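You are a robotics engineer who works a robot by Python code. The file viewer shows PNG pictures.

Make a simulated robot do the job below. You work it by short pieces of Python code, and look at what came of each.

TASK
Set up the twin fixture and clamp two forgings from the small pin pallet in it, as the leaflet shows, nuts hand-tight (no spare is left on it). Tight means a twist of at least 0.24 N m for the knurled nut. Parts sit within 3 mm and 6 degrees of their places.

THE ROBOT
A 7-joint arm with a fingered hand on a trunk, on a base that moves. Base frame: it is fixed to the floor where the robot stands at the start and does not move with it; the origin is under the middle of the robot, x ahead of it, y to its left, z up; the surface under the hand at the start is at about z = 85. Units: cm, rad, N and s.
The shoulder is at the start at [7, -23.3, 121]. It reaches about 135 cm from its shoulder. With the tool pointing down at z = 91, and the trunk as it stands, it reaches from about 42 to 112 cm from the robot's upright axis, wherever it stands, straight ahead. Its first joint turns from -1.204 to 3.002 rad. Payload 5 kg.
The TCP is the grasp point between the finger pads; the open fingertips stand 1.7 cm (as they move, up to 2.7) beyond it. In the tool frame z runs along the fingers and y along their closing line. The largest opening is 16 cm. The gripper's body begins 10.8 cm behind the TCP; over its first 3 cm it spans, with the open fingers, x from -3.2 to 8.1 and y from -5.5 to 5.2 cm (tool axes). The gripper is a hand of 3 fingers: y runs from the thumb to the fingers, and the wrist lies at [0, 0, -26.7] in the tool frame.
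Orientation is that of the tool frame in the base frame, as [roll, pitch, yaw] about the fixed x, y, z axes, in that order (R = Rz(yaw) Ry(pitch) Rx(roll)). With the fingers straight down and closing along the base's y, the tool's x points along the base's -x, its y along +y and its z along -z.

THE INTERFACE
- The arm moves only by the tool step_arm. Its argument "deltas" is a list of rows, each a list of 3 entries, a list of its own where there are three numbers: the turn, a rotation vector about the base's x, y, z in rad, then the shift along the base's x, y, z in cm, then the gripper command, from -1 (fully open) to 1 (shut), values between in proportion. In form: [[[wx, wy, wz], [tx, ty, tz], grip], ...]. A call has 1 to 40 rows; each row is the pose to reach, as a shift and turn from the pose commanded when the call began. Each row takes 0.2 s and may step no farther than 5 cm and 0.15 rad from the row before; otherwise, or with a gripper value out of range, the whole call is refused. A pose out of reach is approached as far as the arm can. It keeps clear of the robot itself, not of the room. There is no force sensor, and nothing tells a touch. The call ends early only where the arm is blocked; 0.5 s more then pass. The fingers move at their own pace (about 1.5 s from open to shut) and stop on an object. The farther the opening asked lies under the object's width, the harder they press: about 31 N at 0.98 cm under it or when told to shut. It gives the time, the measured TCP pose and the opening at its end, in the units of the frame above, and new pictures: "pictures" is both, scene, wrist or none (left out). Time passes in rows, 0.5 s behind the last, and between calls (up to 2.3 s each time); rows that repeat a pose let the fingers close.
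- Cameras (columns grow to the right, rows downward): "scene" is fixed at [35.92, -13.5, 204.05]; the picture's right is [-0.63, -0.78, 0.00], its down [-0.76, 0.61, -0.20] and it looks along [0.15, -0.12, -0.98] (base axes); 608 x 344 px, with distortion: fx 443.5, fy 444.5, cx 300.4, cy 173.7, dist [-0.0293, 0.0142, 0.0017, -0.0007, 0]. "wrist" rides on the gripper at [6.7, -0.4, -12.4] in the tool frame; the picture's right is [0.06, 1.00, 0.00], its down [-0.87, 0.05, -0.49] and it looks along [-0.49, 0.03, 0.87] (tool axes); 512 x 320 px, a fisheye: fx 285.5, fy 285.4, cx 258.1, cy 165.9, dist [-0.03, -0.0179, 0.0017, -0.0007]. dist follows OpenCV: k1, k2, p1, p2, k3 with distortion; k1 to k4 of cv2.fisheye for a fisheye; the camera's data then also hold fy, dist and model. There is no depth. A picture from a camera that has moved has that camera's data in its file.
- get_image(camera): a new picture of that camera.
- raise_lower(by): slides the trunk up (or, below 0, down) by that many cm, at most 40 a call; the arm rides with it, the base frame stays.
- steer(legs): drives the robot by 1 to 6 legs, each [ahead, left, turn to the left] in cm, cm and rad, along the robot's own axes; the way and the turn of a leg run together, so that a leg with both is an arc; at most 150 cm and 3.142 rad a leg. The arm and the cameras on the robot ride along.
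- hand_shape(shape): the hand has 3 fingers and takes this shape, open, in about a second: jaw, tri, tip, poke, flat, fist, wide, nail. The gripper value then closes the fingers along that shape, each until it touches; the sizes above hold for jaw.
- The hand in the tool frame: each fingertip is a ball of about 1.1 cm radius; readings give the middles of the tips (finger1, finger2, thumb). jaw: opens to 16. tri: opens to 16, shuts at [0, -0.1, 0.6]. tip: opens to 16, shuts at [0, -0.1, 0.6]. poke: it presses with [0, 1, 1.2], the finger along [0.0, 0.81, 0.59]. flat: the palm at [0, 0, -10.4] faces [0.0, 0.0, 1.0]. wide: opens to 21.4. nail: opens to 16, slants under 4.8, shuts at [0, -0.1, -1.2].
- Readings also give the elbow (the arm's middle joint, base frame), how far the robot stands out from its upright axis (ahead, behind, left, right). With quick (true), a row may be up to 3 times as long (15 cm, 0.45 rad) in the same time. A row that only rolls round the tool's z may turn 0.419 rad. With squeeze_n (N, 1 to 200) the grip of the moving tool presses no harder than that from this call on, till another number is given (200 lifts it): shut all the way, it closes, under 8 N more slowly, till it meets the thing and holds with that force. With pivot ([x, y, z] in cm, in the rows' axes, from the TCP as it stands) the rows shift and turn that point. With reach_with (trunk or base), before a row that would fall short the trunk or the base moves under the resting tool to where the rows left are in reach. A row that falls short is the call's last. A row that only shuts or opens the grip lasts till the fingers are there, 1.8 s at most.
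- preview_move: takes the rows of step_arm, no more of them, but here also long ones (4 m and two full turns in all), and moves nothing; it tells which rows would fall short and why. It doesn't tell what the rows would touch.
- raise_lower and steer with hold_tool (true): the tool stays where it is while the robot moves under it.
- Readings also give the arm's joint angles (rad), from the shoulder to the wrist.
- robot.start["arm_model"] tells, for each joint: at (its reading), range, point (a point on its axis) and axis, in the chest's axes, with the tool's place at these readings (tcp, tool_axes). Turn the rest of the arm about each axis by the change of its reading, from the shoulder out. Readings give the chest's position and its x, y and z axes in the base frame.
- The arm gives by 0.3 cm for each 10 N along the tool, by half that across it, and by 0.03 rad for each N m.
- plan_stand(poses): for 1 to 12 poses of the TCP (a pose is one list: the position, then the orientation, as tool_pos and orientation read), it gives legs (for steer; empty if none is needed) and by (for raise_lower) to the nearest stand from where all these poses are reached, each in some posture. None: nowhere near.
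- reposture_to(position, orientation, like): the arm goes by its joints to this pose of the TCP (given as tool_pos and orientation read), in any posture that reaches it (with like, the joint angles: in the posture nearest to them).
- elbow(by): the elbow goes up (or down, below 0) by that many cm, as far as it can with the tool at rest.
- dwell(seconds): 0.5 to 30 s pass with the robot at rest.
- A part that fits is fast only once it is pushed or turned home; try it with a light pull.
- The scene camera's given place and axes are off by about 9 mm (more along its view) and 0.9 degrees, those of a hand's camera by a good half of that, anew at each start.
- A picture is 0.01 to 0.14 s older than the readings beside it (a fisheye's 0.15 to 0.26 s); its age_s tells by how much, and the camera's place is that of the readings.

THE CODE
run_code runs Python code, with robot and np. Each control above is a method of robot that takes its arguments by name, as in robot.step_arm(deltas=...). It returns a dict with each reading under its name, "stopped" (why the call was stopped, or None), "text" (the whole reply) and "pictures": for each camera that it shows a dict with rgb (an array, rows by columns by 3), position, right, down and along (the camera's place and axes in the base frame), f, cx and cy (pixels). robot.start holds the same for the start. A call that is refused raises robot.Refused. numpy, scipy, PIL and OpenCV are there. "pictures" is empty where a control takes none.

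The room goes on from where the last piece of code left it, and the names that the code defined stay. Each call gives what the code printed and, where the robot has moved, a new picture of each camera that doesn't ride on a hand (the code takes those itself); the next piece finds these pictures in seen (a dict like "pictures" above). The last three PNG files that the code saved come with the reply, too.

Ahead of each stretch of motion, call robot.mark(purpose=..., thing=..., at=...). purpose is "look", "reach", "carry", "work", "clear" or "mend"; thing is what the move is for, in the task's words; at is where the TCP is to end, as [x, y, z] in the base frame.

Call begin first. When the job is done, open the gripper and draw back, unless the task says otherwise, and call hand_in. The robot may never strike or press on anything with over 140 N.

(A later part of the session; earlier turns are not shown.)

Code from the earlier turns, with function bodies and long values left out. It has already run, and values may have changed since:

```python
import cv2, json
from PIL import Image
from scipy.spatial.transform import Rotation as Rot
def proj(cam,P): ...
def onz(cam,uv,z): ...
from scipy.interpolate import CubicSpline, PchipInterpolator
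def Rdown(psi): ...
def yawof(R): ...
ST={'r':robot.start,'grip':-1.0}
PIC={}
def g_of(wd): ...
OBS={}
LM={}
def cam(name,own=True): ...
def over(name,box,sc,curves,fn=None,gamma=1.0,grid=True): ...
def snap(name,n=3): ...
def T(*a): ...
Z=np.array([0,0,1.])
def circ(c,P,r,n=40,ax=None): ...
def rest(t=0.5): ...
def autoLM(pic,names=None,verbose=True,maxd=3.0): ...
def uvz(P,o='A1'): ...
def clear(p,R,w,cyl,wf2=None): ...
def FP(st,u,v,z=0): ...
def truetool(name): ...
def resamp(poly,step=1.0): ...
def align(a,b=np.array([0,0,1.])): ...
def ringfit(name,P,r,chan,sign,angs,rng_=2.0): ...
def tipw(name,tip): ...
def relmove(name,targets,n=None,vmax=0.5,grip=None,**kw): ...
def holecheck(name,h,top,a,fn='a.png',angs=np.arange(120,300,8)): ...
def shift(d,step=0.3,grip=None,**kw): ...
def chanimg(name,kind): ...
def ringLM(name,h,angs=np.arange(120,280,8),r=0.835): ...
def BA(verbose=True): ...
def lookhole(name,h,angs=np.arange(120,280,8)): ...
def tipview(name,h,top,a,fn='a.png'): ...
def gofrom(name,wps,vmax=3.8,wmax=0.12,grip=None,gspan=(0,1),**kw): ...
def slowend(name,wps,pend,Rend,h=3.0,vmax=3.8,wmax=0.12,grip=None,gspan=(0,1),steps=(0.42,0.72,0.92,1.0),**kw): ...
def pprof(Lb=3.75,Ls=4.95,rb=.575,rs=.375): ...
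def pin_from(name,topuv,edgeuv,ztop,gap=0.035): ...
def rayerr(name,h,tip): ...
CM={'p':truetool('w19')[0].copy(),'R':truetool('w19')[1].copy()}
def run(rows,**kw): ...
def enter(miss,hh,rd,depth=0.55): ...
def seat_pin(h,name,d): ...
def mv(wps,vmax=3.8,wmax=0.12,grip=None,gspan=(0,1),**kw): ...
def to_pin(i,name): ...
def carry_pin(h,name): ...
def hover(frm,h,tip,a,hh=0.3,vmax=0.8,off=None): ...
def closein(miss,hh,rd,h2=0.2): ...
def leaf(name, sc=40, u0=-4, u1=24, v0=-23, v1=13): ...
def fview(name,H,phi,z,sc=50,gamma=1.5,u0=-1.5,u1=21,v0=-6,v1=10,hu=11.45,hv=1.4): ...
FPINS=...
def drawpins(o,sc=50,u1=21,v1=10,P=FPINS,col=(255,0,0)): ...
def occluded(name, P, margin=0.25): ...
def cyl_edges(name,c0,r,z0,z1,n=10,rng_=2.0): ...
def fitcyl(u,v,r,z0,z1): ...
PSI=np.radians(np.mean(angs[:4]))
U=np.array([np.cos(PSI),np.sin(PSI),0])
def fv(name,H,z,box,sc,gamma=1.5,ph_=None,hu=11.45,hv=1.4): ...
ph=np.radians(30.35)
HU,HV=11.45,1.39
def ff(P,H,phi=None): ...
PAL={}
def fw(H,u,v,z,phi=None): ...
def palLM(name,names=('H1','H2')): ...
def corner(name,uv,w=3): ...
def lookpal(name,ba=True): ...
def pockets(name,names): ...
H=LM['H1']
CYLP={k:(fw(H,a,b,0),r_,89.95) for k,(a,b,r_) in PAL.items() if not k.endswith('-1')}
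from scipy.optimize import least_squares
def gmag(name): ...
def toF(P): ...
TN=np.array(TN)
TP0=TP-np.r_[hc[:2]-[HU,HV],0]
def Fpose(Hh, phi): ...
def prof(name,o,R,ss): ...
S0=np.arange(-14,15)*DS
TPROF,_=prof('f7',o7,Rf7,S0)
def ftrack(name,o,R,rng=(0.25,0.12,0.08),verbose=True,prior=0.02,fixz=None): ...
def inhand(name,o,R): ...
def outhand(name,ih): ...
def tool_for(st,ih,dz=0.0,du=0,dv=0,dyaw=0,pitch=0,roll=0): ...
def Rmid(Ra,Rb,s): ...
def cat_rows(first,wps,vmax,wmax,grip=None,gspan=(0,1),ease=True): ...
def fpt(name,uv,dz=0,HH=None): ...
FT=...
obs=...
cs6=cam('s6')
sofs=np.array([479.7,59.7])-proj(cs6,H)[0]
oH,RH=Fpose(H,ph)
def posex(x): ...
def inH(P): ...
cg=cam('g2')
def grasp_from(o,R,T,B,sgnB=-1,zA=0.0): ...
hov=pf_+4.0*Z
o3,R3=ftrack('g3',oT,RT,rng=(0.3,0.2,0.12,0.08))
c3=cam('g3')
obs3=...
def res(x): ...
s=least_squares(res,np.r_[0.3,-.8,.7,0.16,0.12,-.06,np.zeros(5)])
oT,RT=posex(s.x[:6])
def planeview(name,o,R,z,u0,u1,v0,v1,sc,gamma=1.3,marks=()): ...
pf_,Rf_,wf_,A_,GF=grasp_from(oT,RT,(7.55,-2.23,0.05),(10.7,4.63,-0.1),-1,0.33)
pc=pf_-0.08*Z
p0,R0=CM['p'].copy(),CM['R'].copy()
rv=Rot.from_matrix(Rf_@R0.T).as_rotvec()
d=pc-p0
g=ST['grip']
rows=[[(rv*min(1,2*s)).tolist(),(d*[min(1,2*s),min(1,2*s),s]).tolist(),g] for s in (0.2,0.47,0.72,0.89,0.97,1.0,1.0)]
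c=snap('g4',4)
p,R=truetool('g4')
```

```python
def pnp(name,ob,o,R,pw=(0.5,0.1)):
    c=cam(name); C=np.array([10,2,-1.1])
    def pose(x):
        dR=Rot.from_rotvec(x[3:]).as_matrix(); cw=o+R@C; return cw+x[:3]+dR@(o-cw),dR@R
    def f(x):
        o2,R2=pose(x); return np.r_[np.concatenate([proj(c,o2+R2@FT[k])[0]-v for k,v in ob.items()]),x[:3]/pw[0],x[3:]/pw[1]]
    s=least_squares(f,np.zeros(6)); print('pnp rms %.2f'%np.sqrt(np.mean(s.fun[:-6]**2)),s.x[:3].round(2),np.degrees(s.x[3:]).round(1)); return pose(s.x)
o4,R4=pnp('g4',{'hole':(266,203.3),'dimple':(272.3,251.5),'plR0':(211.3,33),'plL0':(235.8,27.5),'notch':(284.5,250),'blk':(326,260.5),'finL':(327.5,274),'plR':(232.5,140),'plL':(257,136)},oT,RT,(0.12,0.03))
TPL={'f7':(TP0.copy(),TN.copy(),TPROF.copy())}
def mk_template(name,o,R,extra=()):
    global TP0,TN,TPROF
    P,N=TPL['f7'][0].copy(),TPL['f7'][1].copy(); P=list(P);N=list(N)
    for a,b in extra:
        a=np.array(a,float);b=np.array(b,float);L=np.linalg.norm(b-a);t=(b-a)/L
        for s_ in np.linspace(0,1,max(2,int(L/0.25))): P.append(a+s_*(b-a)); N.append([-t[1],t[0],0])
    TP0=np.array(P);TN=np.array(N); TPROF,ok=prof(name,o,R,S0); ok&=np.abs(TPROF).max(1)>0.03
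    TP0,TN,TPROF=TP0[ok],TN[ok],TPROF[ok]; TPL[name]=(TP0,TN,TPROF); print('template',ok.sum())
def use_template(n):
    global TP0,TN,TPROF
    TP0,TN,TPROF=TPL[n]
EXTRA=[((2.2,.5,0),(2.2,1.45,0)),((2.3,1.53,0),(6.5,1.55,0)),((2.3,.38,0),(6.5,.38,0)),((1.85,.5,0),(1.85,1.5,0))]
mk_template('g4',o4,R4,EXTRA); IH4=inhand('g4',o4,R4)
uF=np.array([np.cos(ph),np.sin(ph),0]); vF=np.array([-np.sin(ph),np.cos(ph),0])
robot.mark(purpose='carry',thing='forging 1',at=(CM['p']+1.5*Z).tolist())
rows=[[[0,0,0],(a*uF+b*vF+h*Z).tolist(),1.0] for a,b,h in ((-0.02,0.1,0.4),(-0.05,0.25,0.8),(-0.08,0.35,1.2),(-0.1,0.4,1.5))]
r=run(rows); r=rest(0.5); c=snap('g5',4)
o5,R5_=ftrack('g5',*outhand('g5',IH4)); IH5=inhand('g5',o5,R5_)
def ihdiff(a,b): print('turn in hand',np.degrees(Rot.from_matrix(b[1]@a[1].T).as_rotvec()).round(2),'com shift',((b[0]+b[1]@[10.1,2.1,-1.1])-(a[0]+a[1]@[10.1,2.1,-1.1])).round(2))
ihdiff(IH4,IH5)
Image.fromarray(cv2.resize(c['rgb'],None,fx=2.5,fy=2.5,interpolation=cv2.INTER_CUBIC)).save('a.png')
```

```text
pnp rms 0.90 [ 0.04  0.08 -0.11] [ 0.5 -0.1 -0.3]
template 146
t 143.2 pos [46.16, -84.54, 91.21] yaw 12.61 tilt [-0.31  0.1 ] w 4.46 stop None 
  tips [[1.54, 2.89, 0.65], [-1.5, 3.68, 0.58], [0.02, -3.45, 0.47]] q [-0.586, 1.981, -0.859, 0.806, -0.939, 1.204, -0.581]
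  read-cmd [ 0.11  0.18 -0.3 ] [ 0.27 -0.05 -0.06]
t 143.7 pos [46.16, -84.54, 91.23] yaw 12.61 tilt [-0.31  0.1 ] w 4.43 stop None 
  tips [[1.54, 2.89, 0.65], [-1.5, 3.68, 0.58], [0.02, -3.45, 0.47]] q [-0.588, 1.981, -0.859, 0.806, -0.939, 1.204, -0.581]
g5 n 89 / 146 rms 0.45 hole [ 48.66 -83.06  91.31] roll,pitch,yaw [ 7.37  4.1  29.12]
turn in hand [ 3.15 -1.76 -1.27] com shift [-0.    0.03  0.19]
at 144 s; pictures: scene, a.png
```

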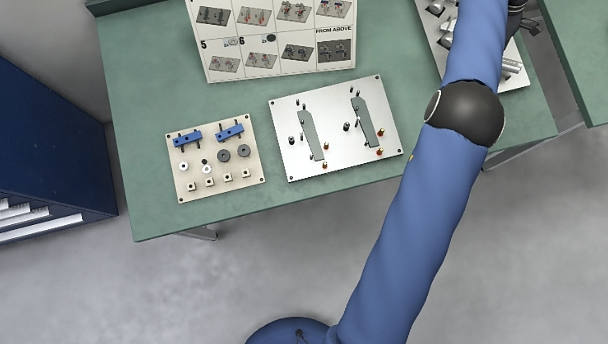

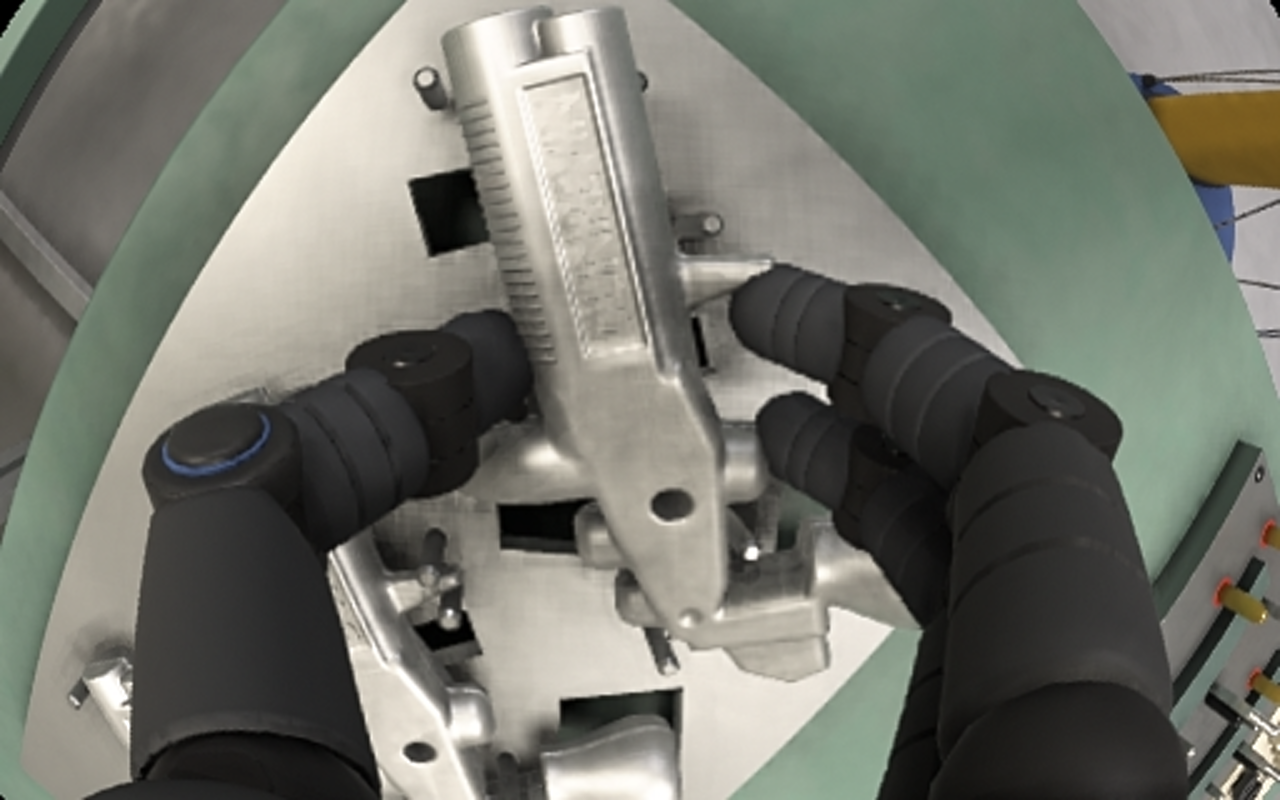

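```python
o5,R5_=ftrack('g5',o5,R5_,rng=(0.2,0.12,0.08)); IH5=inhand('g5',o5,R5_); ihdiff(IH4,IH5)
mk_template('g5',o5,R5_,EXTRA)
r=rest(1.0); c=snap('g6',4)
o6,R6=ftrack('g6',*outhand('g6',IH5)); IH6=inhand('g6',o6,R6); ihdiff(IH5,IH6)
p,R=truetool('g6'); print('tips in forging frame',[(R6.T@(p+R@t-o6)+[0,0,1.1]).round(2).tolist() for t in c['tips']])
a=over('g5',np.array([160,0,380,290]),3.6,[(proj(cam('g5'),q[None]@R5_.T+o5),1) for q in list(FT.values())])
b=over('g6',np.array([160,0,380,290]),3.6,[(proj(cam('g6'),q[None]@R6.T+o6),1) for q in list(FT.values())])
Image.fromarray(np.hstack([a,b])).save('a.png')
```

```text
g5 n 113 / 146 rms 0.22 hole [ 48.7  -83.    91.14] roll,pitch,yaw [11.68  9.05 29.95]
turn in hand [ 0.35  4.15 -1.46] com shift [0.03 0.12 0.2 ]
template 145
t 144.7 pos [46.16, -84.55, 91.22] yaw 12.62 tilt [-0.31  0.1 ] w 4.38 stop None 
  tips [[1.5, 2.66, 0.6], [-1.51, 3.63, 0.58], [0.0, -3.31, 0.36]] q [-0.588, 1.981, -0.859, 0.806, -0.939, 1.204, -0.581]
g6 n 144 / 145 rms 0.16 hole [ 48.68 -83.    91.15] roll,pitch,yaw [11.41  8.91 30.04]
turn in hand [ 0.25 -0.13 -0.09] com shift [ 0.02  0.01 -0.01]
tips in forging frame [[7.74, 4.22, 0.31], [10.89, 4.36, 0.13], [7.61, -1.94, 0.29]]
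at 145 s; pictures: scene, a.png
```

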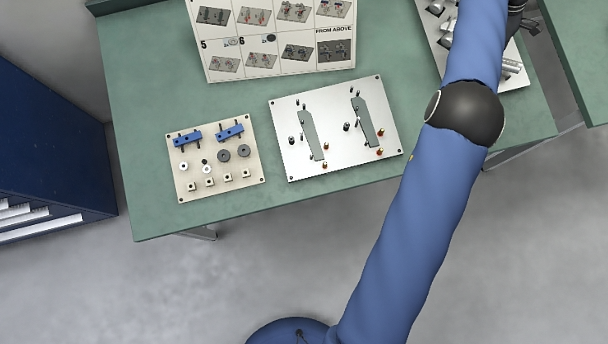

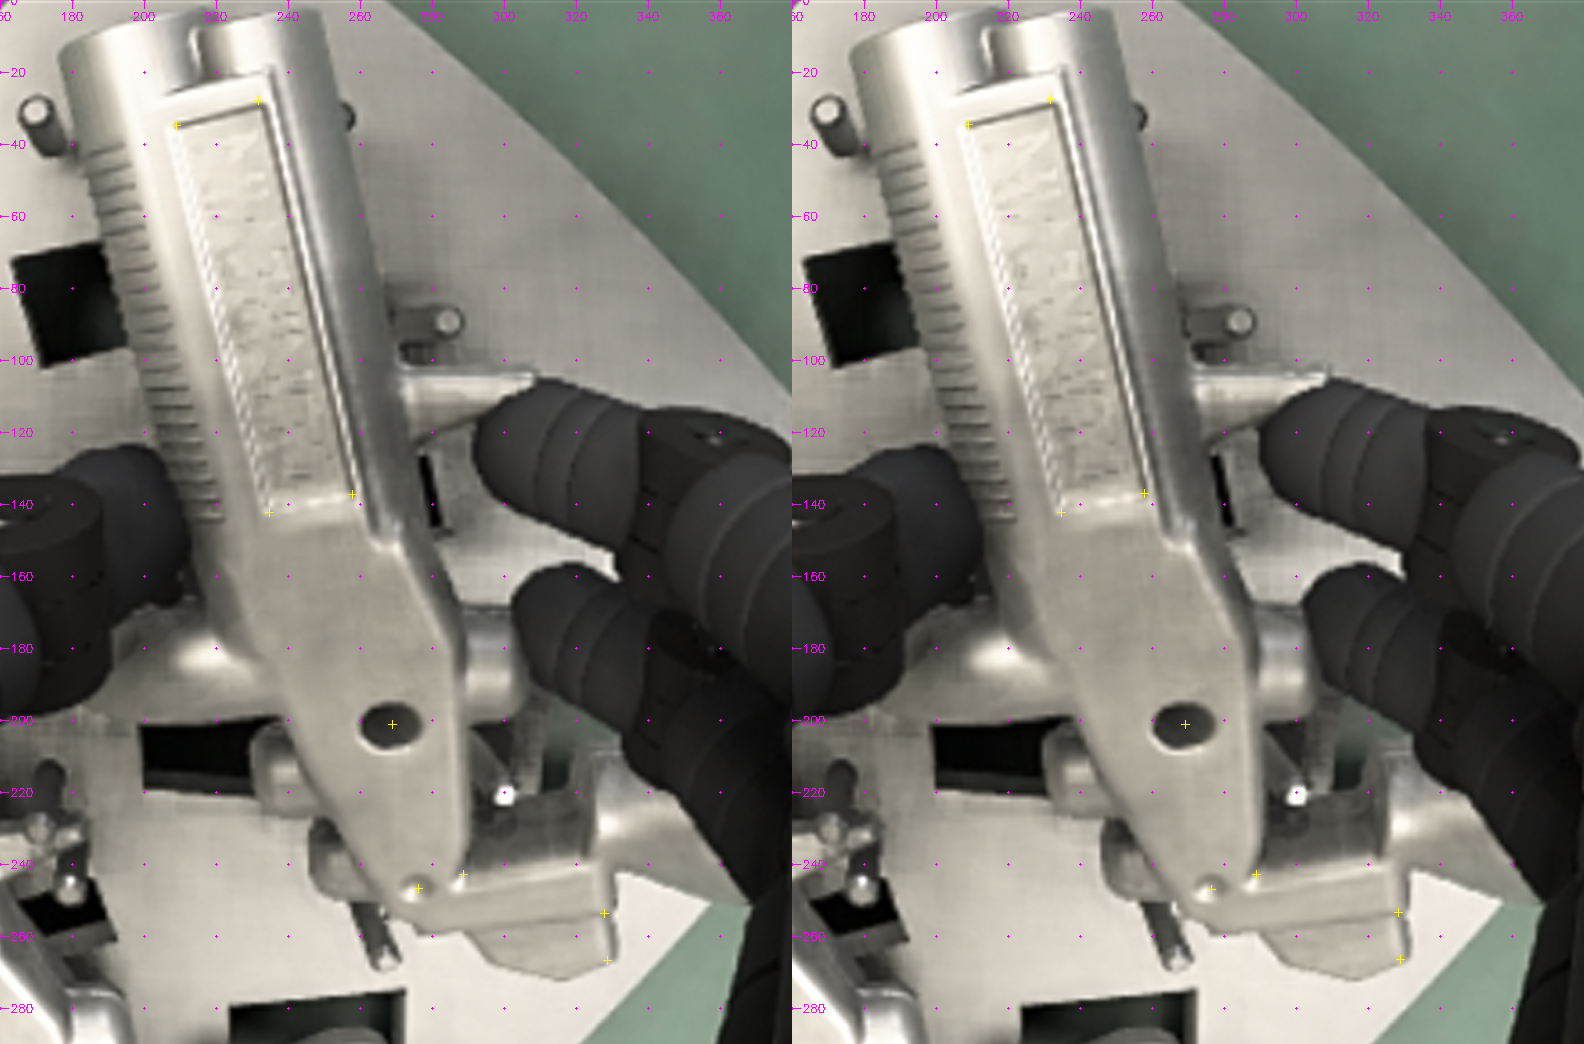

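```python
def table_pose(u0,v0,roll,dz=0,phi=None):
    phi=PSI if phi is None else phi
    Rf=Rot.from_euler('xyz',[roll,0,phi]).as_matrix(); b=FP('A',u0,v0,85.05+dz)   # b: underside of the shank's right cylinder at u=0
    return b+Rf@np.array([0,0,2.2]),Rf
def tool_of(oR,ih):
    Rt=oR[1]@ih[1].T; return oR[0]-Rt@ih[0],Rt
pS,RS=tool_of(table_pose(-4.8,-32.0,np.radians(5.6)),IH6); print(pS,uvz(pS),np.degrees(yawof(RS)),np.degrees(RS[:2,2]))
p0,R0=CM['p'].copy(),CM['R'].copy(); print(uvz(p0))
first=[(p0+[0,0,h],R0) for h in (0.4,1.0,1.7,2.5)]
wps=[(p0+4.2*Z+0.04*(pS-p0)*[1,1,0],Rmid(R0,RS,.08)),(p0+4.6*Z+0.45*(pS-p0)*[1,1,0],Rmid(R0,RS,.5)),(pS+[0,0,6.2]-0.1*(pS-p0)*[1,1,0],Rmid(R0,RS,.93)),(pS+1.6*Z,RS)]
rows=cat_rows(first,wps,1.8,0.07); print(len(rows))
# clearance of the forging's low points over the pallet along the way
LOW=np.array([[0.7,0,-2.2],[4,0,-2.2],[8,0,-2.2],[10.3,-3.6,-1.7],[16.3,.8,-2.2],[18.7,3.6,-1.6],[15.3,7.3,-2.95],[16.3,4.4,-2.2]])
for rv,d,g in rows[::2]:
    Rt=Rot.from_rotvec(rv).as_matrix()@R0; pt=p0+d-0.3*Z; P=(LOW@IH6[1].T+IH6[0])@Rt.T+pt; q=np.array([uvz(x) for x in P]); onp=(q[:,0]>7.2)&(q[:,1]<-36.9)
    print(uvz(pt).round(1),'low over pallet',q[onp,2].min().round(1) if onp.any() else None,'low',q[:,2].min().round(1))
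print(robot.preview_move(deltas=rows)['text'])
```

```text
[ 42.86 -61.1   86.99] [  3.72 -30.95  86.99] -39.65940174719706 [-0.18  8.91]
[ 16.31 -51.19  91.51]
23
[ 16.3 -51.2  91.6] low over pallet 88.5 low 88.5
[ 16.3 -51.2  92.9] low over pallet 89.8 low 89.8
[ 16.2 -51.   94.3] low over pallet 91.2 low 91.2
[ 15.2 -49.4  95.5] low over pallet 92.6 low 92.6
[ 13.6 -46.8  95.7] low over pallet 92.9 low 92.9
[ 11.7 -43.9  95.8] low over pallet 93.1 low 93.1
[ 10.  -41.   95.8] low over pallet 93.2 low 93.2
[  8.2 -38.1  95.2] low over pallet 93.3 low 92.9
[  6.4 -35.3  94.3] low over pallet 92.4 low 92.1
[  4.8 -32.8  92.7] low over pallet None low 90.6
[  4.  -31.3  89.7] low over pallet None low 87.7
[  3.7 -30.9  88.3] low over pallet None low 86.3
every row is in reach
fingertips at the last pose, as now bent (base frame): [[43.4, -58.0, 88.5], [46.3, -59.2, 88.3], [40.7, -63.6, 87.8]]
at 145 s; pictures: scene
```

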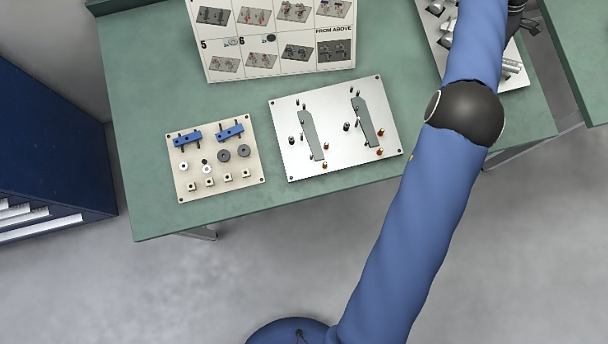

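```python
robot.mark(purpose='mend',thing='forging 1',at=pS.tolist())
r=run(rows); r=rest(0.5); c=snap('g7',4)
o7_,R7_=ftrack('g7',*outhand('g7',IH6)); o7_,R7_=ftrack('g7',o7_,R7_,rng=(0.15,0.08)); IH7_=inhand('g7',o7_,R7_); ihdiff(IH6,IH7_)
print(np.array([uvz(o7_+R7_@q) for q in LOW]).round(2))
Image.fromarray(cv2.resize(c['rgb'],None,fx=2.5,fy=2.5,interpolation=cv2.INTER_CUBIC)).save('a.png')
```

```text
t 150.5 pos [42.9, -60.83, 88.54] yaw -39.84 tilt [0.   0.15] w 4.37 stop None 
  tips [[1.5, 2.66, 0.6], [-1.49, 3.7, 0.58], [0.0, -3.17, 0.4]] q [0.707, 2.157, -1.281, 1.703, -1.042, 0.517, 0.665]
  read-cmd [ 0.04  0.27 -0.05] [-0.08 -0.23 -0.21]
t 151.0 pos [42.87, -60.86, 88.55] yaw -39.84 tilt [0.   0.15] w 4.37 stop None 
  tips [[1.5, 2.66, 0.6], [-1.49, 3.7, 0.58], [0.0, -3.17, 0.4]] q [0.707, 2.157, -1.281, 1.703, -1.042, 0.517, 0.665]
g7 n 100 / 145 rms 0.33 hole [ 45.56 -61.91  88.96] roll,pitch,yaw [  4.33  -0.07 -25.04]
g7 n 99 / 145 rms 0.33 hole [ 45.57 -61.91  88.96] roll,pitch,yaw [  4.42   0.   -25.05]
turn in hand [ 1.15 -0.15  0.77] com shift [0.04 0.02 0.  ]
[[ -4.25 -31.64  86.66]
 [ -0.95 -31.69  86.66]
 [  3.05 -31.75  86.66]
 [  5.3  -35.41  86.88]
 [ 11.36 -31.08  86.72]
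 [ 13.8  -28.37  87.54]
 [ 10.46 -24.52  86.48]
 [ 11.42 -27.49  87.  ]]
at 151 s; pictures: scene, a.png
```

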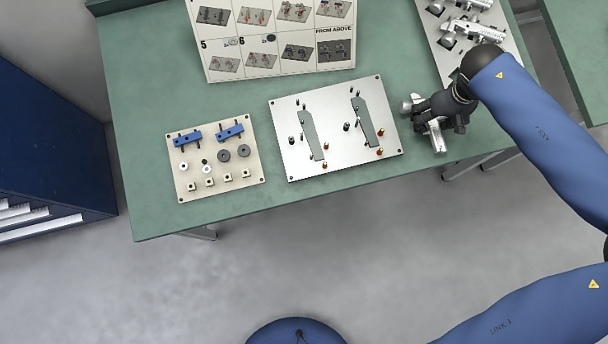

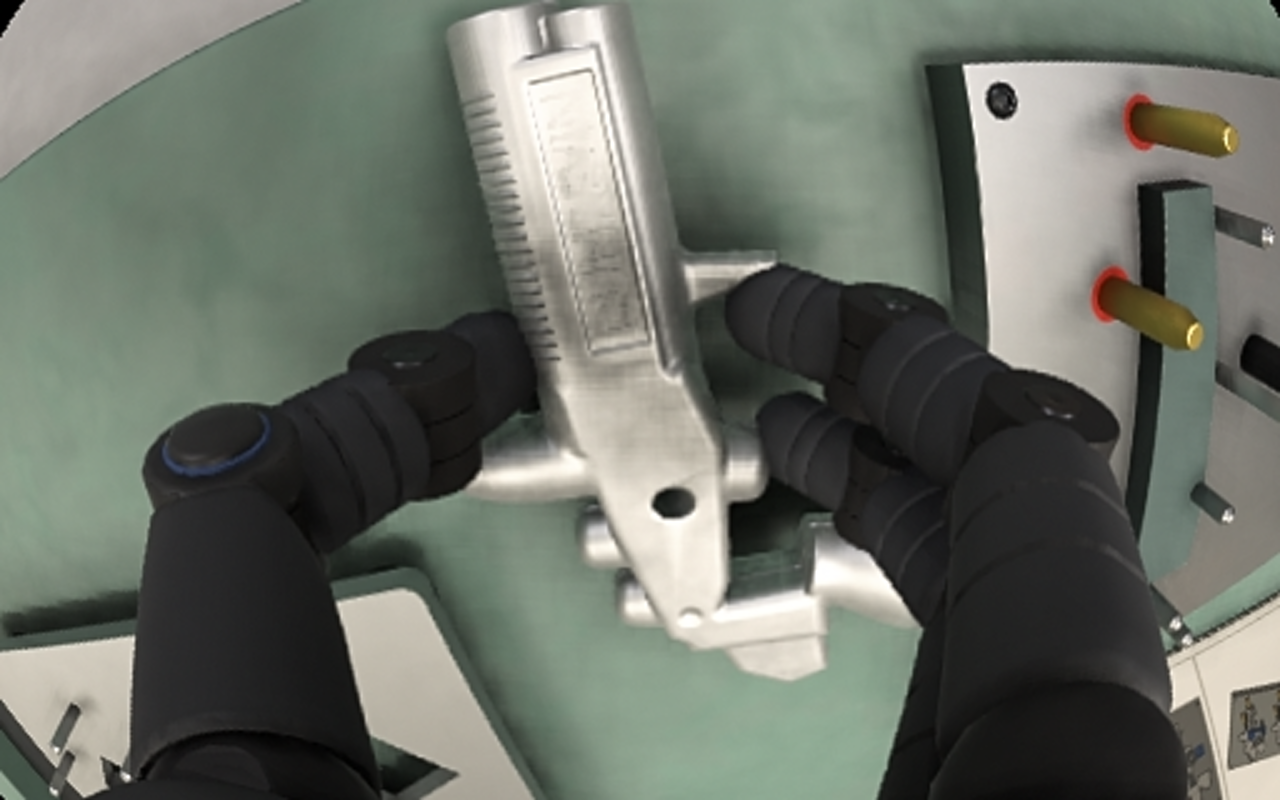

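```python
robot.mark(purpose='mend',thing='forging 1',at=(CM['p']-1.7*Z).tolist())
rv=np.radians(1.0)*U
rows=[[(rv*min(1,2*s)).tolist(),(-1.72*s*Z).tolist(),1.0] for s in (0.3,0.6,0.82,0.94,1.0,1.0)]
rows.append([rv.tolist(),(-1.72*Z).tolist(),g_of(7.4)])
r=run(rows); r=rest(0.5); c=snap('g8',4)
o8,R8=ftrack('g8',*outhand('g8',IH7_)); o8,R8=ftrack('g8',o8,R8,rng=(0.15,0.08))
print(np.array([uvz(o8+R8@q) for q in LOW]).round(2))
Image.fromarray(cv2.resize(c['rgb'],None,fx=2.5,fy=2.5,interpolation=cv2.INTER_CUBIC)).save('a.png')
over('g8',np.array([160,0,380,290]),3.6,[(proj(cam('g8'),q[None]@R8.T+o8),1) for q in list(FT.values())],'b.png')
```

```text
t 153.9 pos [42.93, -61.08, 87.43] yaw -39.87 tilt [0.   0.15] w 7.79 stop None 
  tips [[1.57, 4.81, 0.57], [-1.5, 4.85, 0.63], [-0.06, -5.21, 0.52]] q [0.71, 2.143, -1.3, 1.695, -1.025, 0.506, 0.665]
  read-cmd [0.07 0.02 0.56] [-1.16  0.24 -0.25]
t 154.4 pos [42.78, -61.19, 87.51] yaw -39.86 tilt [-0.    0.15] w 7.73 stop None 
  tips [[1.57, 4.81, 0.57], [-1.5, 4.85, 0.63], [-0.03, -5.16, 0.48]] q [0.709, 2.143, -1.3, 1.695, -1.025, 0.504, 0.665]
g8 n 52 / 145 rms 0.49 hole [ 45.39 -61.99  88.19] roll,pitch,yaw [  1.05  -0.66 -25.02]
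g8 n 57 / 145 rms 0.47 hole [ 45.37 -61.97  88.1 ] roll,pitch,yaw [  1.66  -1.4  -25.06]
[[ -4.35 -31.88  85.6 ]
 [ -1.05 -31.93  85.68]
 [  2.95 -31.99  85.78]
 [  5.18 -35.64  86.23]
 [ 11.26 -31.32  86.  ]
 [ 13.68 -28.57  86.74]
 [ 10.37 -24.78  85.42]
 [ 11.31 -27.72  86.11]]
at 154 s; pictures: scene, a.png, b.png
```

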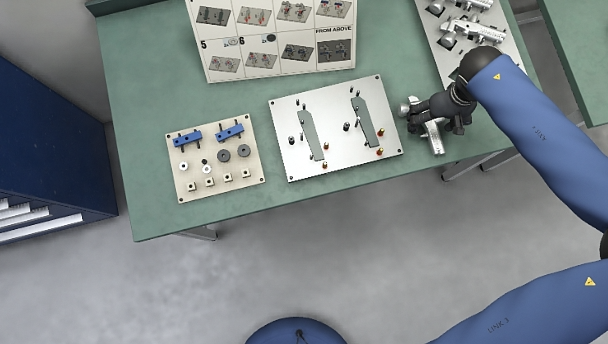

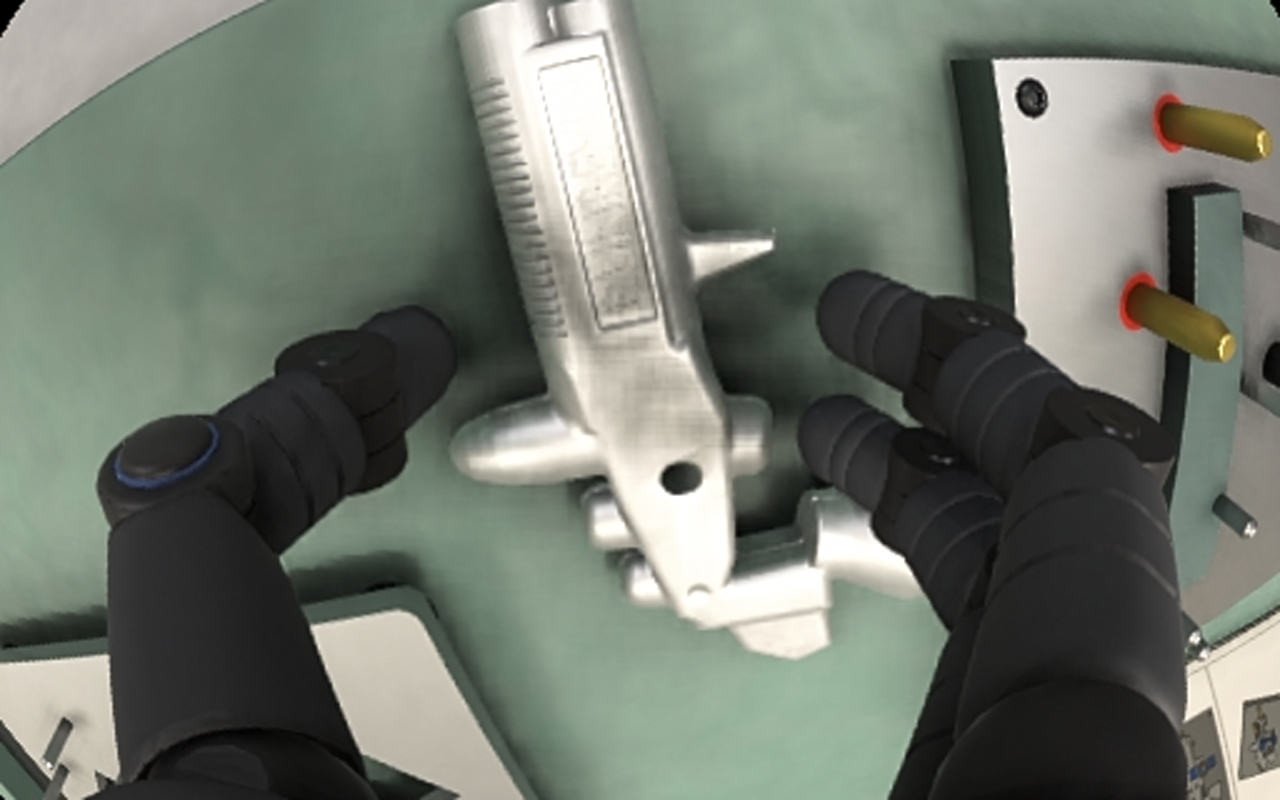

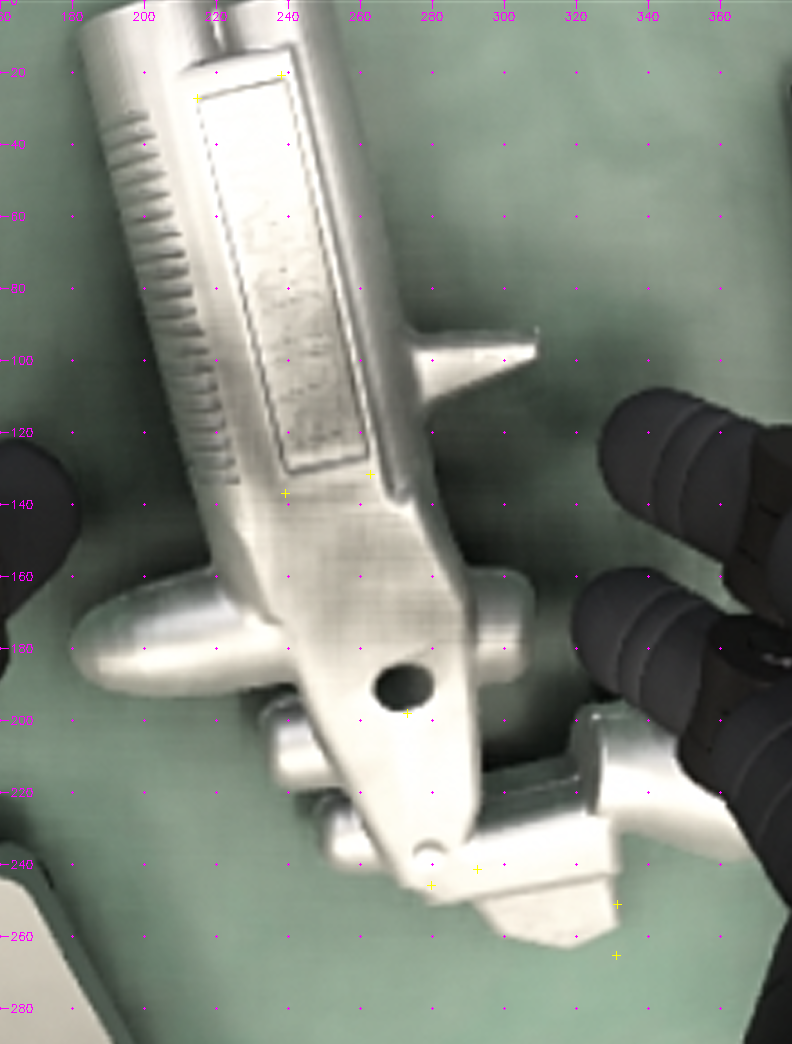

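```python
o8,R8=pnp('g8',{'hole':(272,190.7),'dimple':(279,237.3),'plR0':(215,27.3),'plL0':(239.5,21.5),'blk':(329.5,243),'finL':(330,257),'plR':(240,131.2),'plL':(262,126)},*table_pose(-4.9,-31.8,np.radians(5.6)),(1.0,0.15))
print(uvz(o8+R8@[HU,HV,0]),np.degrees(Rot.from_matrix(R8).as_euler('xyz')))
print(np.array([uvz(o8+R8@q) for q in LOW]).round(2))
Image.fromarray(planeview('g8',o8,R8,-1.1,4,16,-5.5,6,80,marks=[(10.9,4.75,1.15),(8.85,-3.5,1.03),(11.85,-3.6,1.03)])).save('a.png')
Image.fromarray(planeview('f4',*Fpose(H+0.1*vF*-1,ph),-1.1,4,16,-5.5,6,80,marks=[(10.9,4.75,1.15),(8.85,-3.5,1.03),(11.85,-3.6,1.03)])).save('b.png')
```

```text
pnp rms 0.53 [-0.2   0.05 -0.1 ] [-3.1  0.4 -0.6]
[  6.32 -30.63  87.33] [  2.61  -0.89 -24.8 ]
[[ -4.41 -31.8   84.9 ]
 [ -1.11 -31.83  84.95]
 [  2.89 -31.88  85.02]
 [  5.15 -35.52  85.39]
 [ 11.2  -31.17  85.18]
 [ 13.62 -28.42  85.94]
 [ 10.28 -24.63  84.71]
 [ 11.24 -27.57  85.34]]
at 154 s; pictures: a.png, b.png
```

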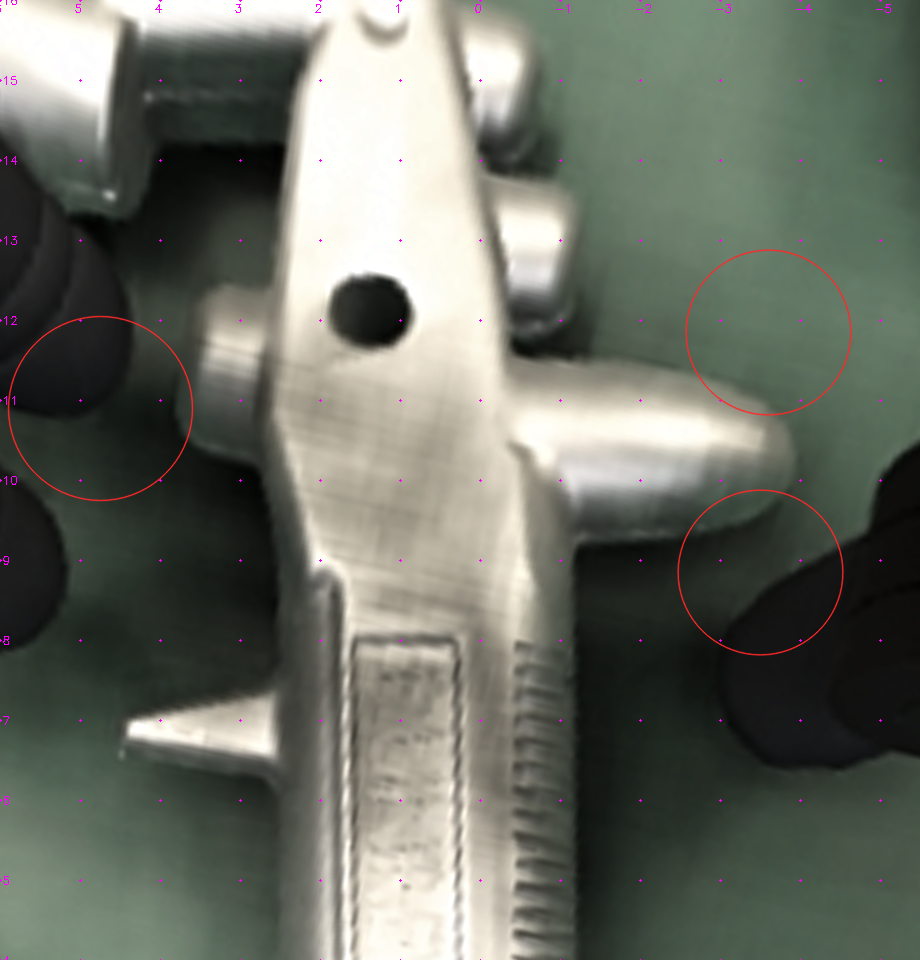

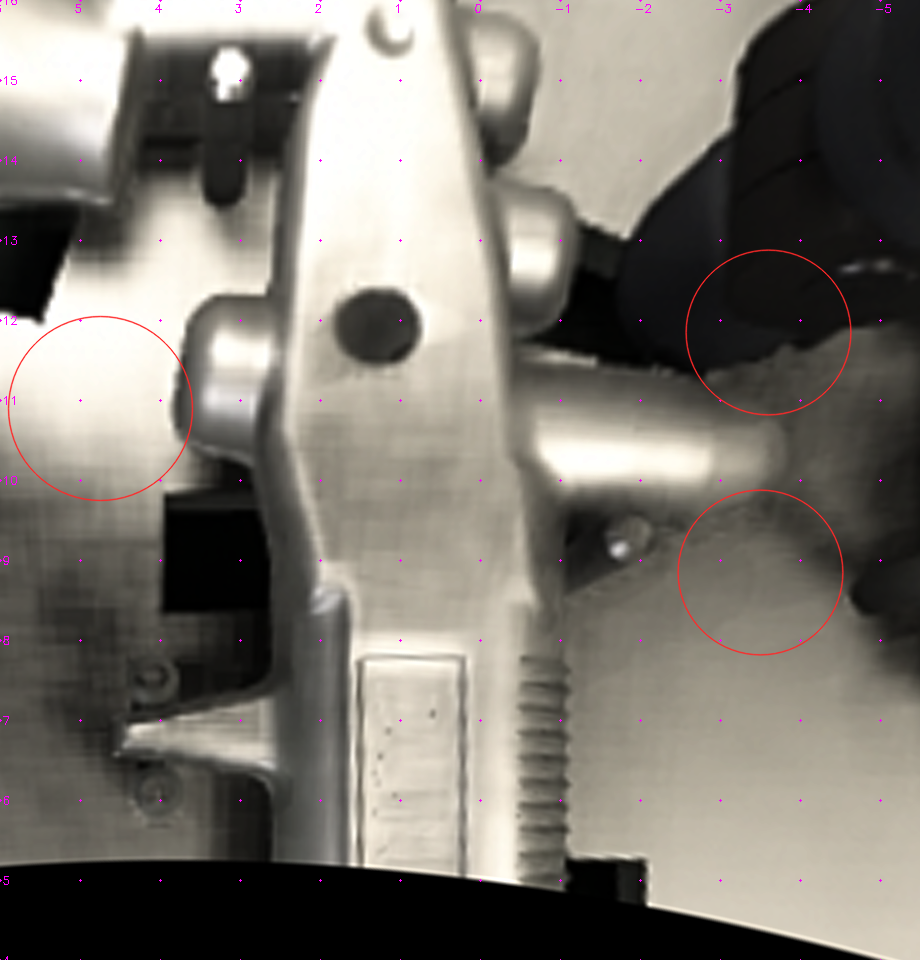

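```python
def grasp_a(o,R,T=(11.0,4.85,0.0),F=(10.35,-3.55,0.2)):
    T=np.array(T,float);F=np.array(F,float); d=F-T; L=np.linalg.norm(d); w=L-2.17
    a=np.arctan2(0.1,L); y=d/L; zt=np.array([0,0,-1.]); zt=zt-y*(zt@y); zt/=np.linalg.norm(zt); x=np.cross(y,zt)
    Rt=np.stack([x,y,zt],1)@Rot.from_rotvec([-a,0,0]).as_matrix()
    p=T-Rt@[0,-1.14-w/2,0.5]+[0,0,-1.1]
    return o+R@p,R@Rt,w
def path_rows(poses,grips):
    p0,R0=CM['p'],CM['R']; rows=[]; prev=np.zeros(3)
    for (p,R),g in zip(poses,grips):
        rv=Rot.from_matrix(R@R0.T).as_rotvec(); n=np.linalg.norm(rv)
        if n>1e-6:
            alt=rv*(1-2*np.pi/n)
            if np.linalg.norm(alt-prev)<np.linalg.norm(rv-prev): rv=alt
        prev=rv; rows.append([rv.tolist(),(np.array(p)-p0).tolist(),float(g)])
    return rows
def tiltyaw(R):
    z=R[:,2]; ax=np.cross([0,0,-1.],z); n=np.linalg.norm(ax); tv=ax/n*np.arctan2(n,-z[2]) if n>1e-9 else np.zeros(3)
    return tv,yawof(Rot.from_rotvec(-tv).as_matrix()@R)
def Rty(tv,yw): return Rot.from_rotvec(tv).as_matrix()@Rdown(yw)
def smooth(s): s=np.clip(s,0,1); return s*s*(3-2*s)
o8m,R8m=table_pose(-5.0,-31.85,np.radians(4.2),phi=np.radians(-24.8))
pa,Ra,wa=grasp_a(o8m,R8m); print(uvz(pa),np.degrees(yawof(Ra)),np.degrees(Ra[:2,2]),wa,[uvz(pa+Ra@np.array(t)).round(2).tolist() for t in ([1.5,1.03+wa/2,.6],[-1.5,1.03+wa/2,.6],[0,-1.14-wa/2,.5])])
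p0=CM['p'].copy(); t0,y0=tiltyaw(CM['R']); t1,y1=tiltyaw(Ra); y1=y0+(y1-y0)%(2*np.pi); print(np.degrees([y0,y1]))
N=19; poses=[]
zz=PchipInterpolator([0,1,2,3,5,12,N],[p0[2],p0[2]+1.1,p0[2]+2.8,p0[2]+4.4,93.0,93.0,pa[2]+3.5])
for i in range(1,N+1):
    s=smooth((i-2.5)/(N-3.0)); k=smooth((i-1)/9); p=p0+(pa-p0)*smooth((i-2.5)/(N-4)); p[2]=zz(i)
    poses.append((p,Rty(t0+(t1-t0)*k,y0+(y1-y0)*s)))
rows=path_rows(poses,np.interp(range(N),[0,4,10],[ST['grip'],ST['grip'],g_of(8.4)]))
print(np.degrees(np.diff([np.linalg.norm(r_[0]) for r_ in rows])).round(0))
print(robot.preview_move(deltas=rows)['text'])
```

```text
[  5.68 -31.48  86.84] 150.77490974806582 [0.77 2.03] 6.257484796782489 [[6.8, -35.73, 86.08], [3.82, -35.47, 86.09], [6.05, -27.21, 86.5]]
[-39.28 150.78]
[ 0.  1.  4.  8. 11. 13. 15. 17. 17. 18. 17. 17. 15. 13. 11.  8.  4.  1.]
every row is in reach
fingertips at the last pose, as now bent (base frame): [[43.4, -67.2, 89.6], [40.7, -65.8, 89.5], [46.9, -57.9, 90.0]]
at 154 s; pictures: scene
```

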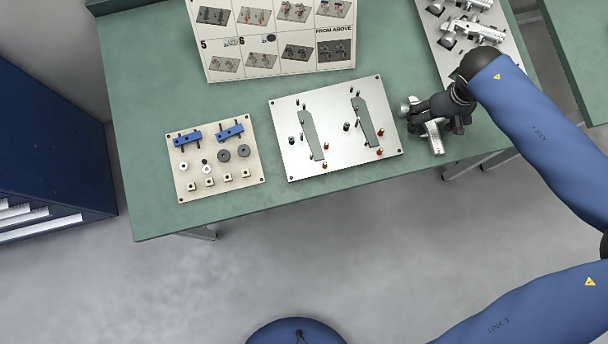

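```python
robot.mark(purpose='mend',thing='forging 1',at=pa.tolist())
r=run(rows,quick=True); r=rest(0.6); c=snap('g9',4)
Image.fromarray(cv2.resize(c['rgb'],None,fx=2.5,fy=2.5,interpolation=cv2.INTER_CUBIC)).save('a.png')
over('g9',np.array([130,0,380,290]),4,[(proj(cam('g9'),q[None]@R8m.T+o8m),1) for q in list(FT.values())],'b.png',gamma=1.3)
```

```text
t 158.7 pos [44.54, -62.6, 90.49] yaw 150.63 tilt [0.   0.04] w 8.32 stop None 
  tips [[1.5, 5.22, 0.6], [-1.46, 5.22, 0.59], [0.05, -5.42, 0.49]] q [0.091, 2.321, -1.23, 1.778, -0.38, 0.586, -2.337]
  read-cmd [ 0.11 -0.21  0.15] [ 0.15  0.6  -0.12]
t 159.3 pos [44.54, -62.6, 90.49] yaw 150.52 tilt [0.   0.04] w 8.32 stop None 
  tips [[1.5, 5.22, 0.6], [-1.46, 5.22, 0.59], [0.05, -5.42, 0.49]] q [0.093, 2.321, -1.23, 1.778, -0.38, 0.586, -2.335]
at 159 s; pictures: scene, a.png, b.png
```

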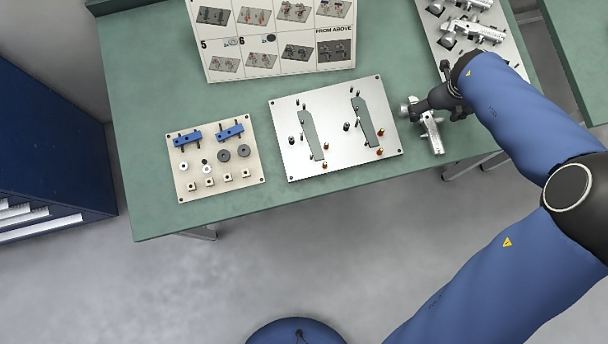

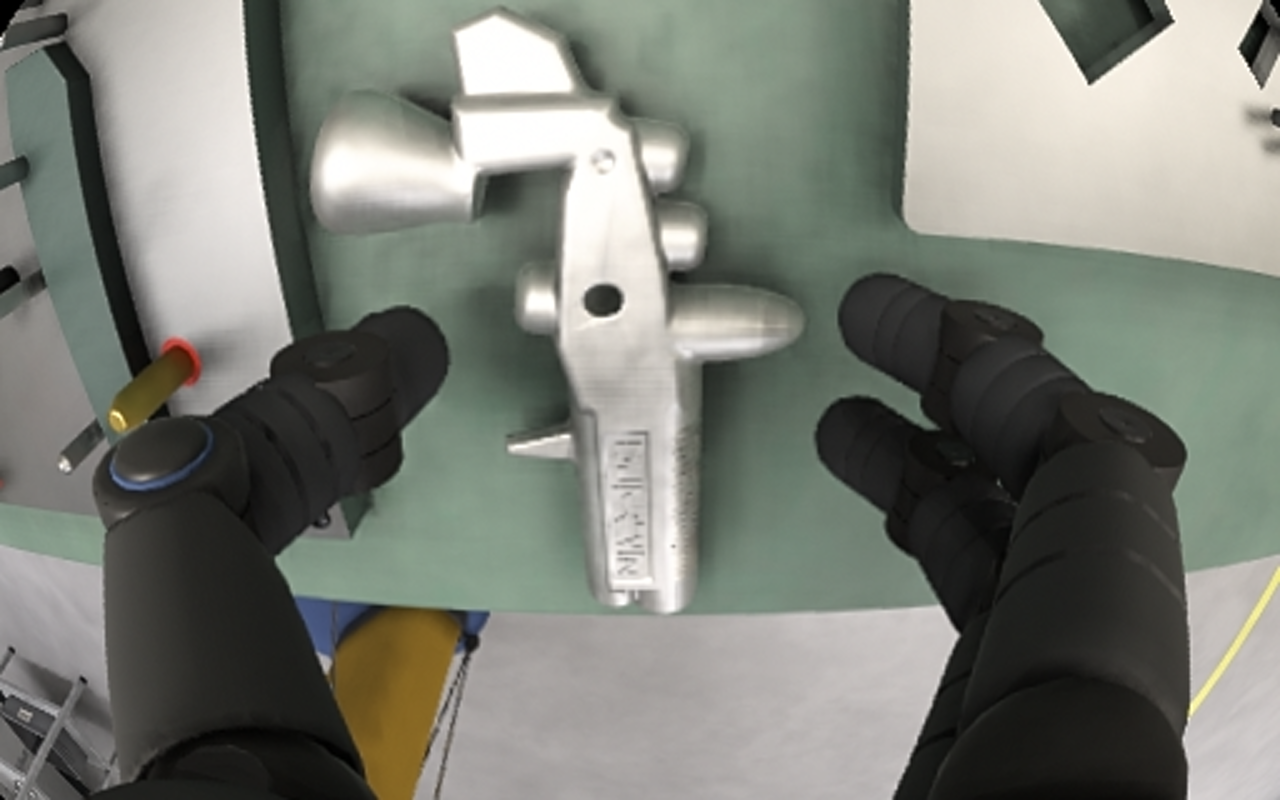

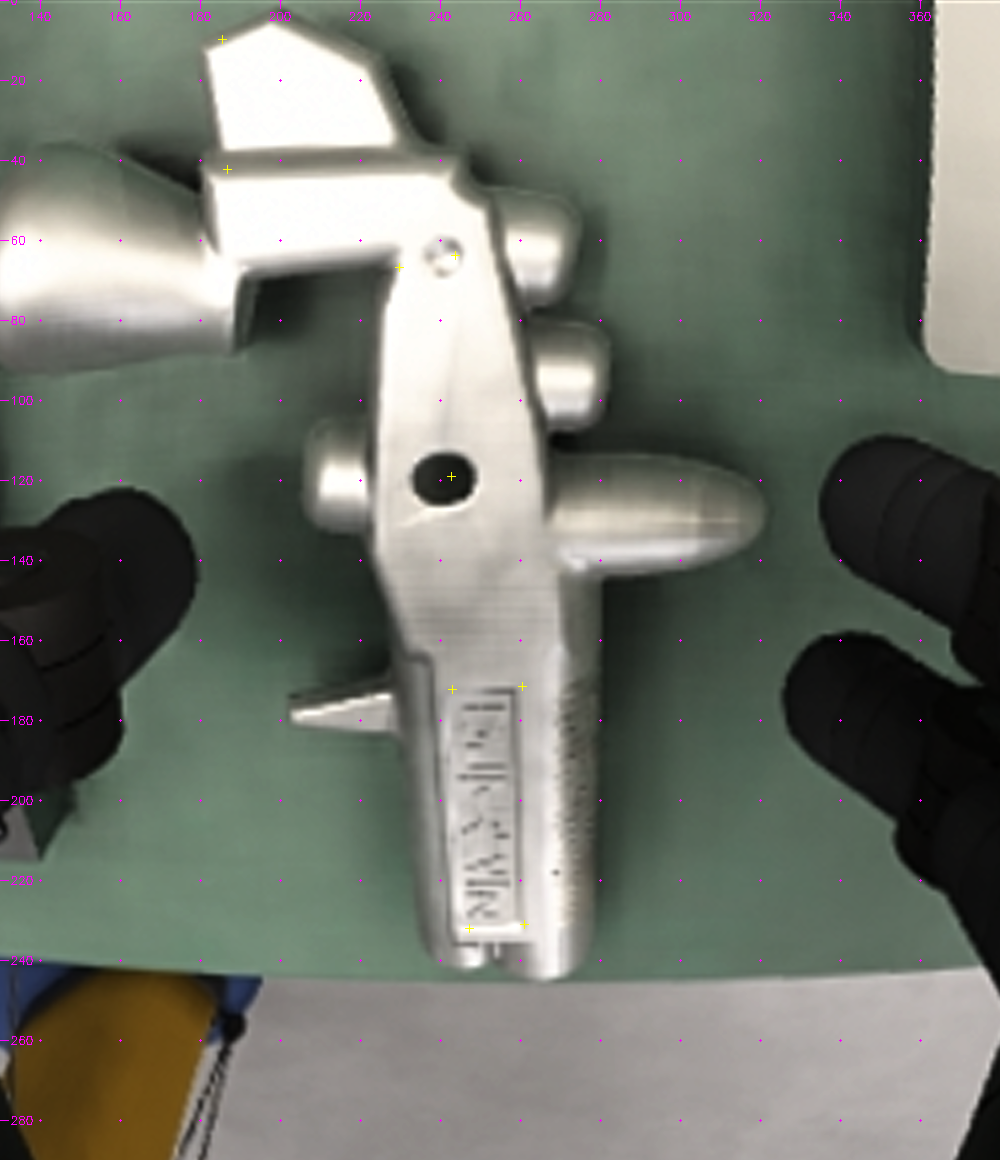

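```python
ob8={'hole':(272,190.7),'dimple':(279,237.3),'plR0':(215,27.3),'plL0':(239.5,21.5),'blk':(329.5,243),'finL':(330,257),'plR':(240,131.2),'plL':(262,126)}
ob9={'hole':(240.7,119.6),'dimple':(241,64),'plL':(241.5,172.5),'plR':(258.3,172),'plL0':(245.5,232),'plR0':(259.5,231.5),'blk':(184.5,44.5),'finL':(181.7,13)}
for k in ob8:
    q=T('g8',ob8[k],'g9',ob9[k]); q=q[0] if isinstance(q,tuple) else q
    print(k,uvz(q).round(2),'model',uvz(o8m+R8m@FT[k]).round(2))
for n in ('g8','g9'):
    for k in [k for k in OBS if k[0]==n]: del OBS[k]
    autoLM(n,verbose=True)
print(LM.keys())
a=over('g9',np.array([0,0,160,230]),5,[proj(cam('g9'),circ(LM['B2'],0.95))]+[proj(cam('g9'),FP('B',u,v,z)[None]) for u,v,z in ((5.02,-1.72,90.8),(3.01,2.92,90.15),(12.81,2.9,90.15))]+[proj(cam('g9'),LM['FnR'][None])],'a.png')
a=over('g8',np.array([370,0,512,230]),5,[proj(cam('g8'),circ(LM['B2'],0.95)),proj(cam('g8'),circ(LM['B1'],0.95))]+[proj(cam('g8'),FP('B',u,v,z)[None]) for u,v,z in ((5.02,-1.72,90.8),(0,0,90.8),(12.81,2.9,90.15))]+[proj(cam('g8'),LM['FnR'][None])],'b.png')
```

```text
hole [  6.4  -30.63  87.23] model [  6.46 -30.75  87.35]
dimple [  9.88 -30.83  87.25] model [  9.89 -30.98  87.33]
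plR0 [ -2.92 -31.52  87.17] model [ -2.77 -31.63  87.27]
plL0 [ -2.92 -30.37  87.23] model [ -2.82 -30.54  87.35]
blk [ 11.33 -27.64  87.51] model [ 11.44 -27.79  87.57]
finL [ 13.26 -27.5   86.98] model [ 13.43 -27.69  86.95]
plR [  2.55 -31.57  87.13] model [  2.68 -31.72  87.27]
plL [  2.55 -30.42  87.17] model [  2.67 -30.55  87.36]
FfR [400.25 288.06] off [-1.16  8.46] size 1.18 skip
FnR [413.07  40.  ] off [-0.85 -1.19] size 1.01 ok
B1 [468.08  49.68] off [ 0.24 -0.74] size 1.56 skip
B2 [455.3  120.81] off [ 1.01 -0.47] size 1.68 skip
FnR [126.95 206.31] off [-6.85 -4.42] size 0.97 skip
B1 [ 76.92 196.17] off [ 7.14 -0.53] size 1.06 skip
B2 [ 72.85 145.26] off [-2.12 -0.25] size 1.66 skip
dict_keys(['A1', 'A2', 'B1', 'B2', 'FfL', 'FfR', 'FnL', 'FnR', 'KfL', 'KfR', 'KnL', 'KnR', 'pk1', 'pk2', 'pk3', 'pk4', 'pk5', 'pk6', 'pk7', 'pk8', 'H1', 'H2'])
Traceback (most recent call last):
  File "code102", line 10, in <module>
    a=over('g9',np.array([0,0,160,230]),5,[proj(cam('g9'),circ(LM['B2'],0.95))]+[proj(cam('g9'),FP('B',u,v,z)[None]) for u,v,z in ((5.02,-1.72,90.8),(3.01,2.92,90.15),(12.81,2.9,90.15))]+[proj(cam('g9'),LM['FnR'][None])],'a.png')
                                                          ~~~~^^^^^^^^^^^^^^^
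TypeError: circ() missing 1 required positional argument: 'r'
at 159 s; pictures: none, as the robot has not moved
```

```python
def cir(P,r,n=40): a=np.linspace(0,2*np.pi,n); return np.array(P)+r*np.c_[np.cos(a),np.sin(a),0*a]
def pinlines(name,st,keys=None):
    out=[]
    for k,(u,v,r_) in FPINS.items() if isinstance(FPINS,dict) else []:
        pass
    return out
print(FPINS)
a=over('g9',np.array([0,0,160,230]),5,[proj(cam('g9'),cir(LM['B2'],0.95))]+[proj(cam('g9'),FP('B',u,v,z)[None]) for u,v,z in ((5.02,-1.72,90.8),(3.01,2.92,90.15),(12.81,2.9,90.15))]+[proj(cam('g9'),LM['FnR'][None])],'a.png')
a=over('g8',np.array([370,0,512,230]),5,[proj(cam('g8'),cir(LM['B2'],0.95)),proj(cam('g8'),cir(LM['B1'],0.95))]+[proj(cam('g8'),FP('B',u,v,z)[None]) for u,v,z in ((5.02,-1.72,90.8),(0,0,90.8),(12.81,2.9,90.15))]+[proj(cam('g8'),LM['FnR'][None])],'b.png')
```

```text
{'p1': (0, 0, 0.6), 'p2': (np.float64(5.0157041986167545), np.float64(-1.7222323663614207), 0.6), 'nl': (np.float64(3.013604155749408), np.float64(2.919346613664486), np.float64(0.3900819077735909)), 'm': (np.float64(12.812087810279216), np.float64(2.8996131048241627), np.float64(0.3991341662208285)), 'f1': (np.float64(17.115003922124334), np.float64(1.3860847535414937), np.float64(0.3932404745775136)), 'f2': (np.float64(18.715855904712335), np.float64(2.7084239080845145), np.float64(0.38311618770947053)), 'stud': (np.float64(8.736078389351562), np.float64(4.130422870799725), np.float64(0.37369563551935925)), 'heel': (np.float64(8.718109161528952), np.float64(6.9374280289938115), np.float64(0.7880461827030888))}
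at 159 s; pictures: a.png, b.png
```

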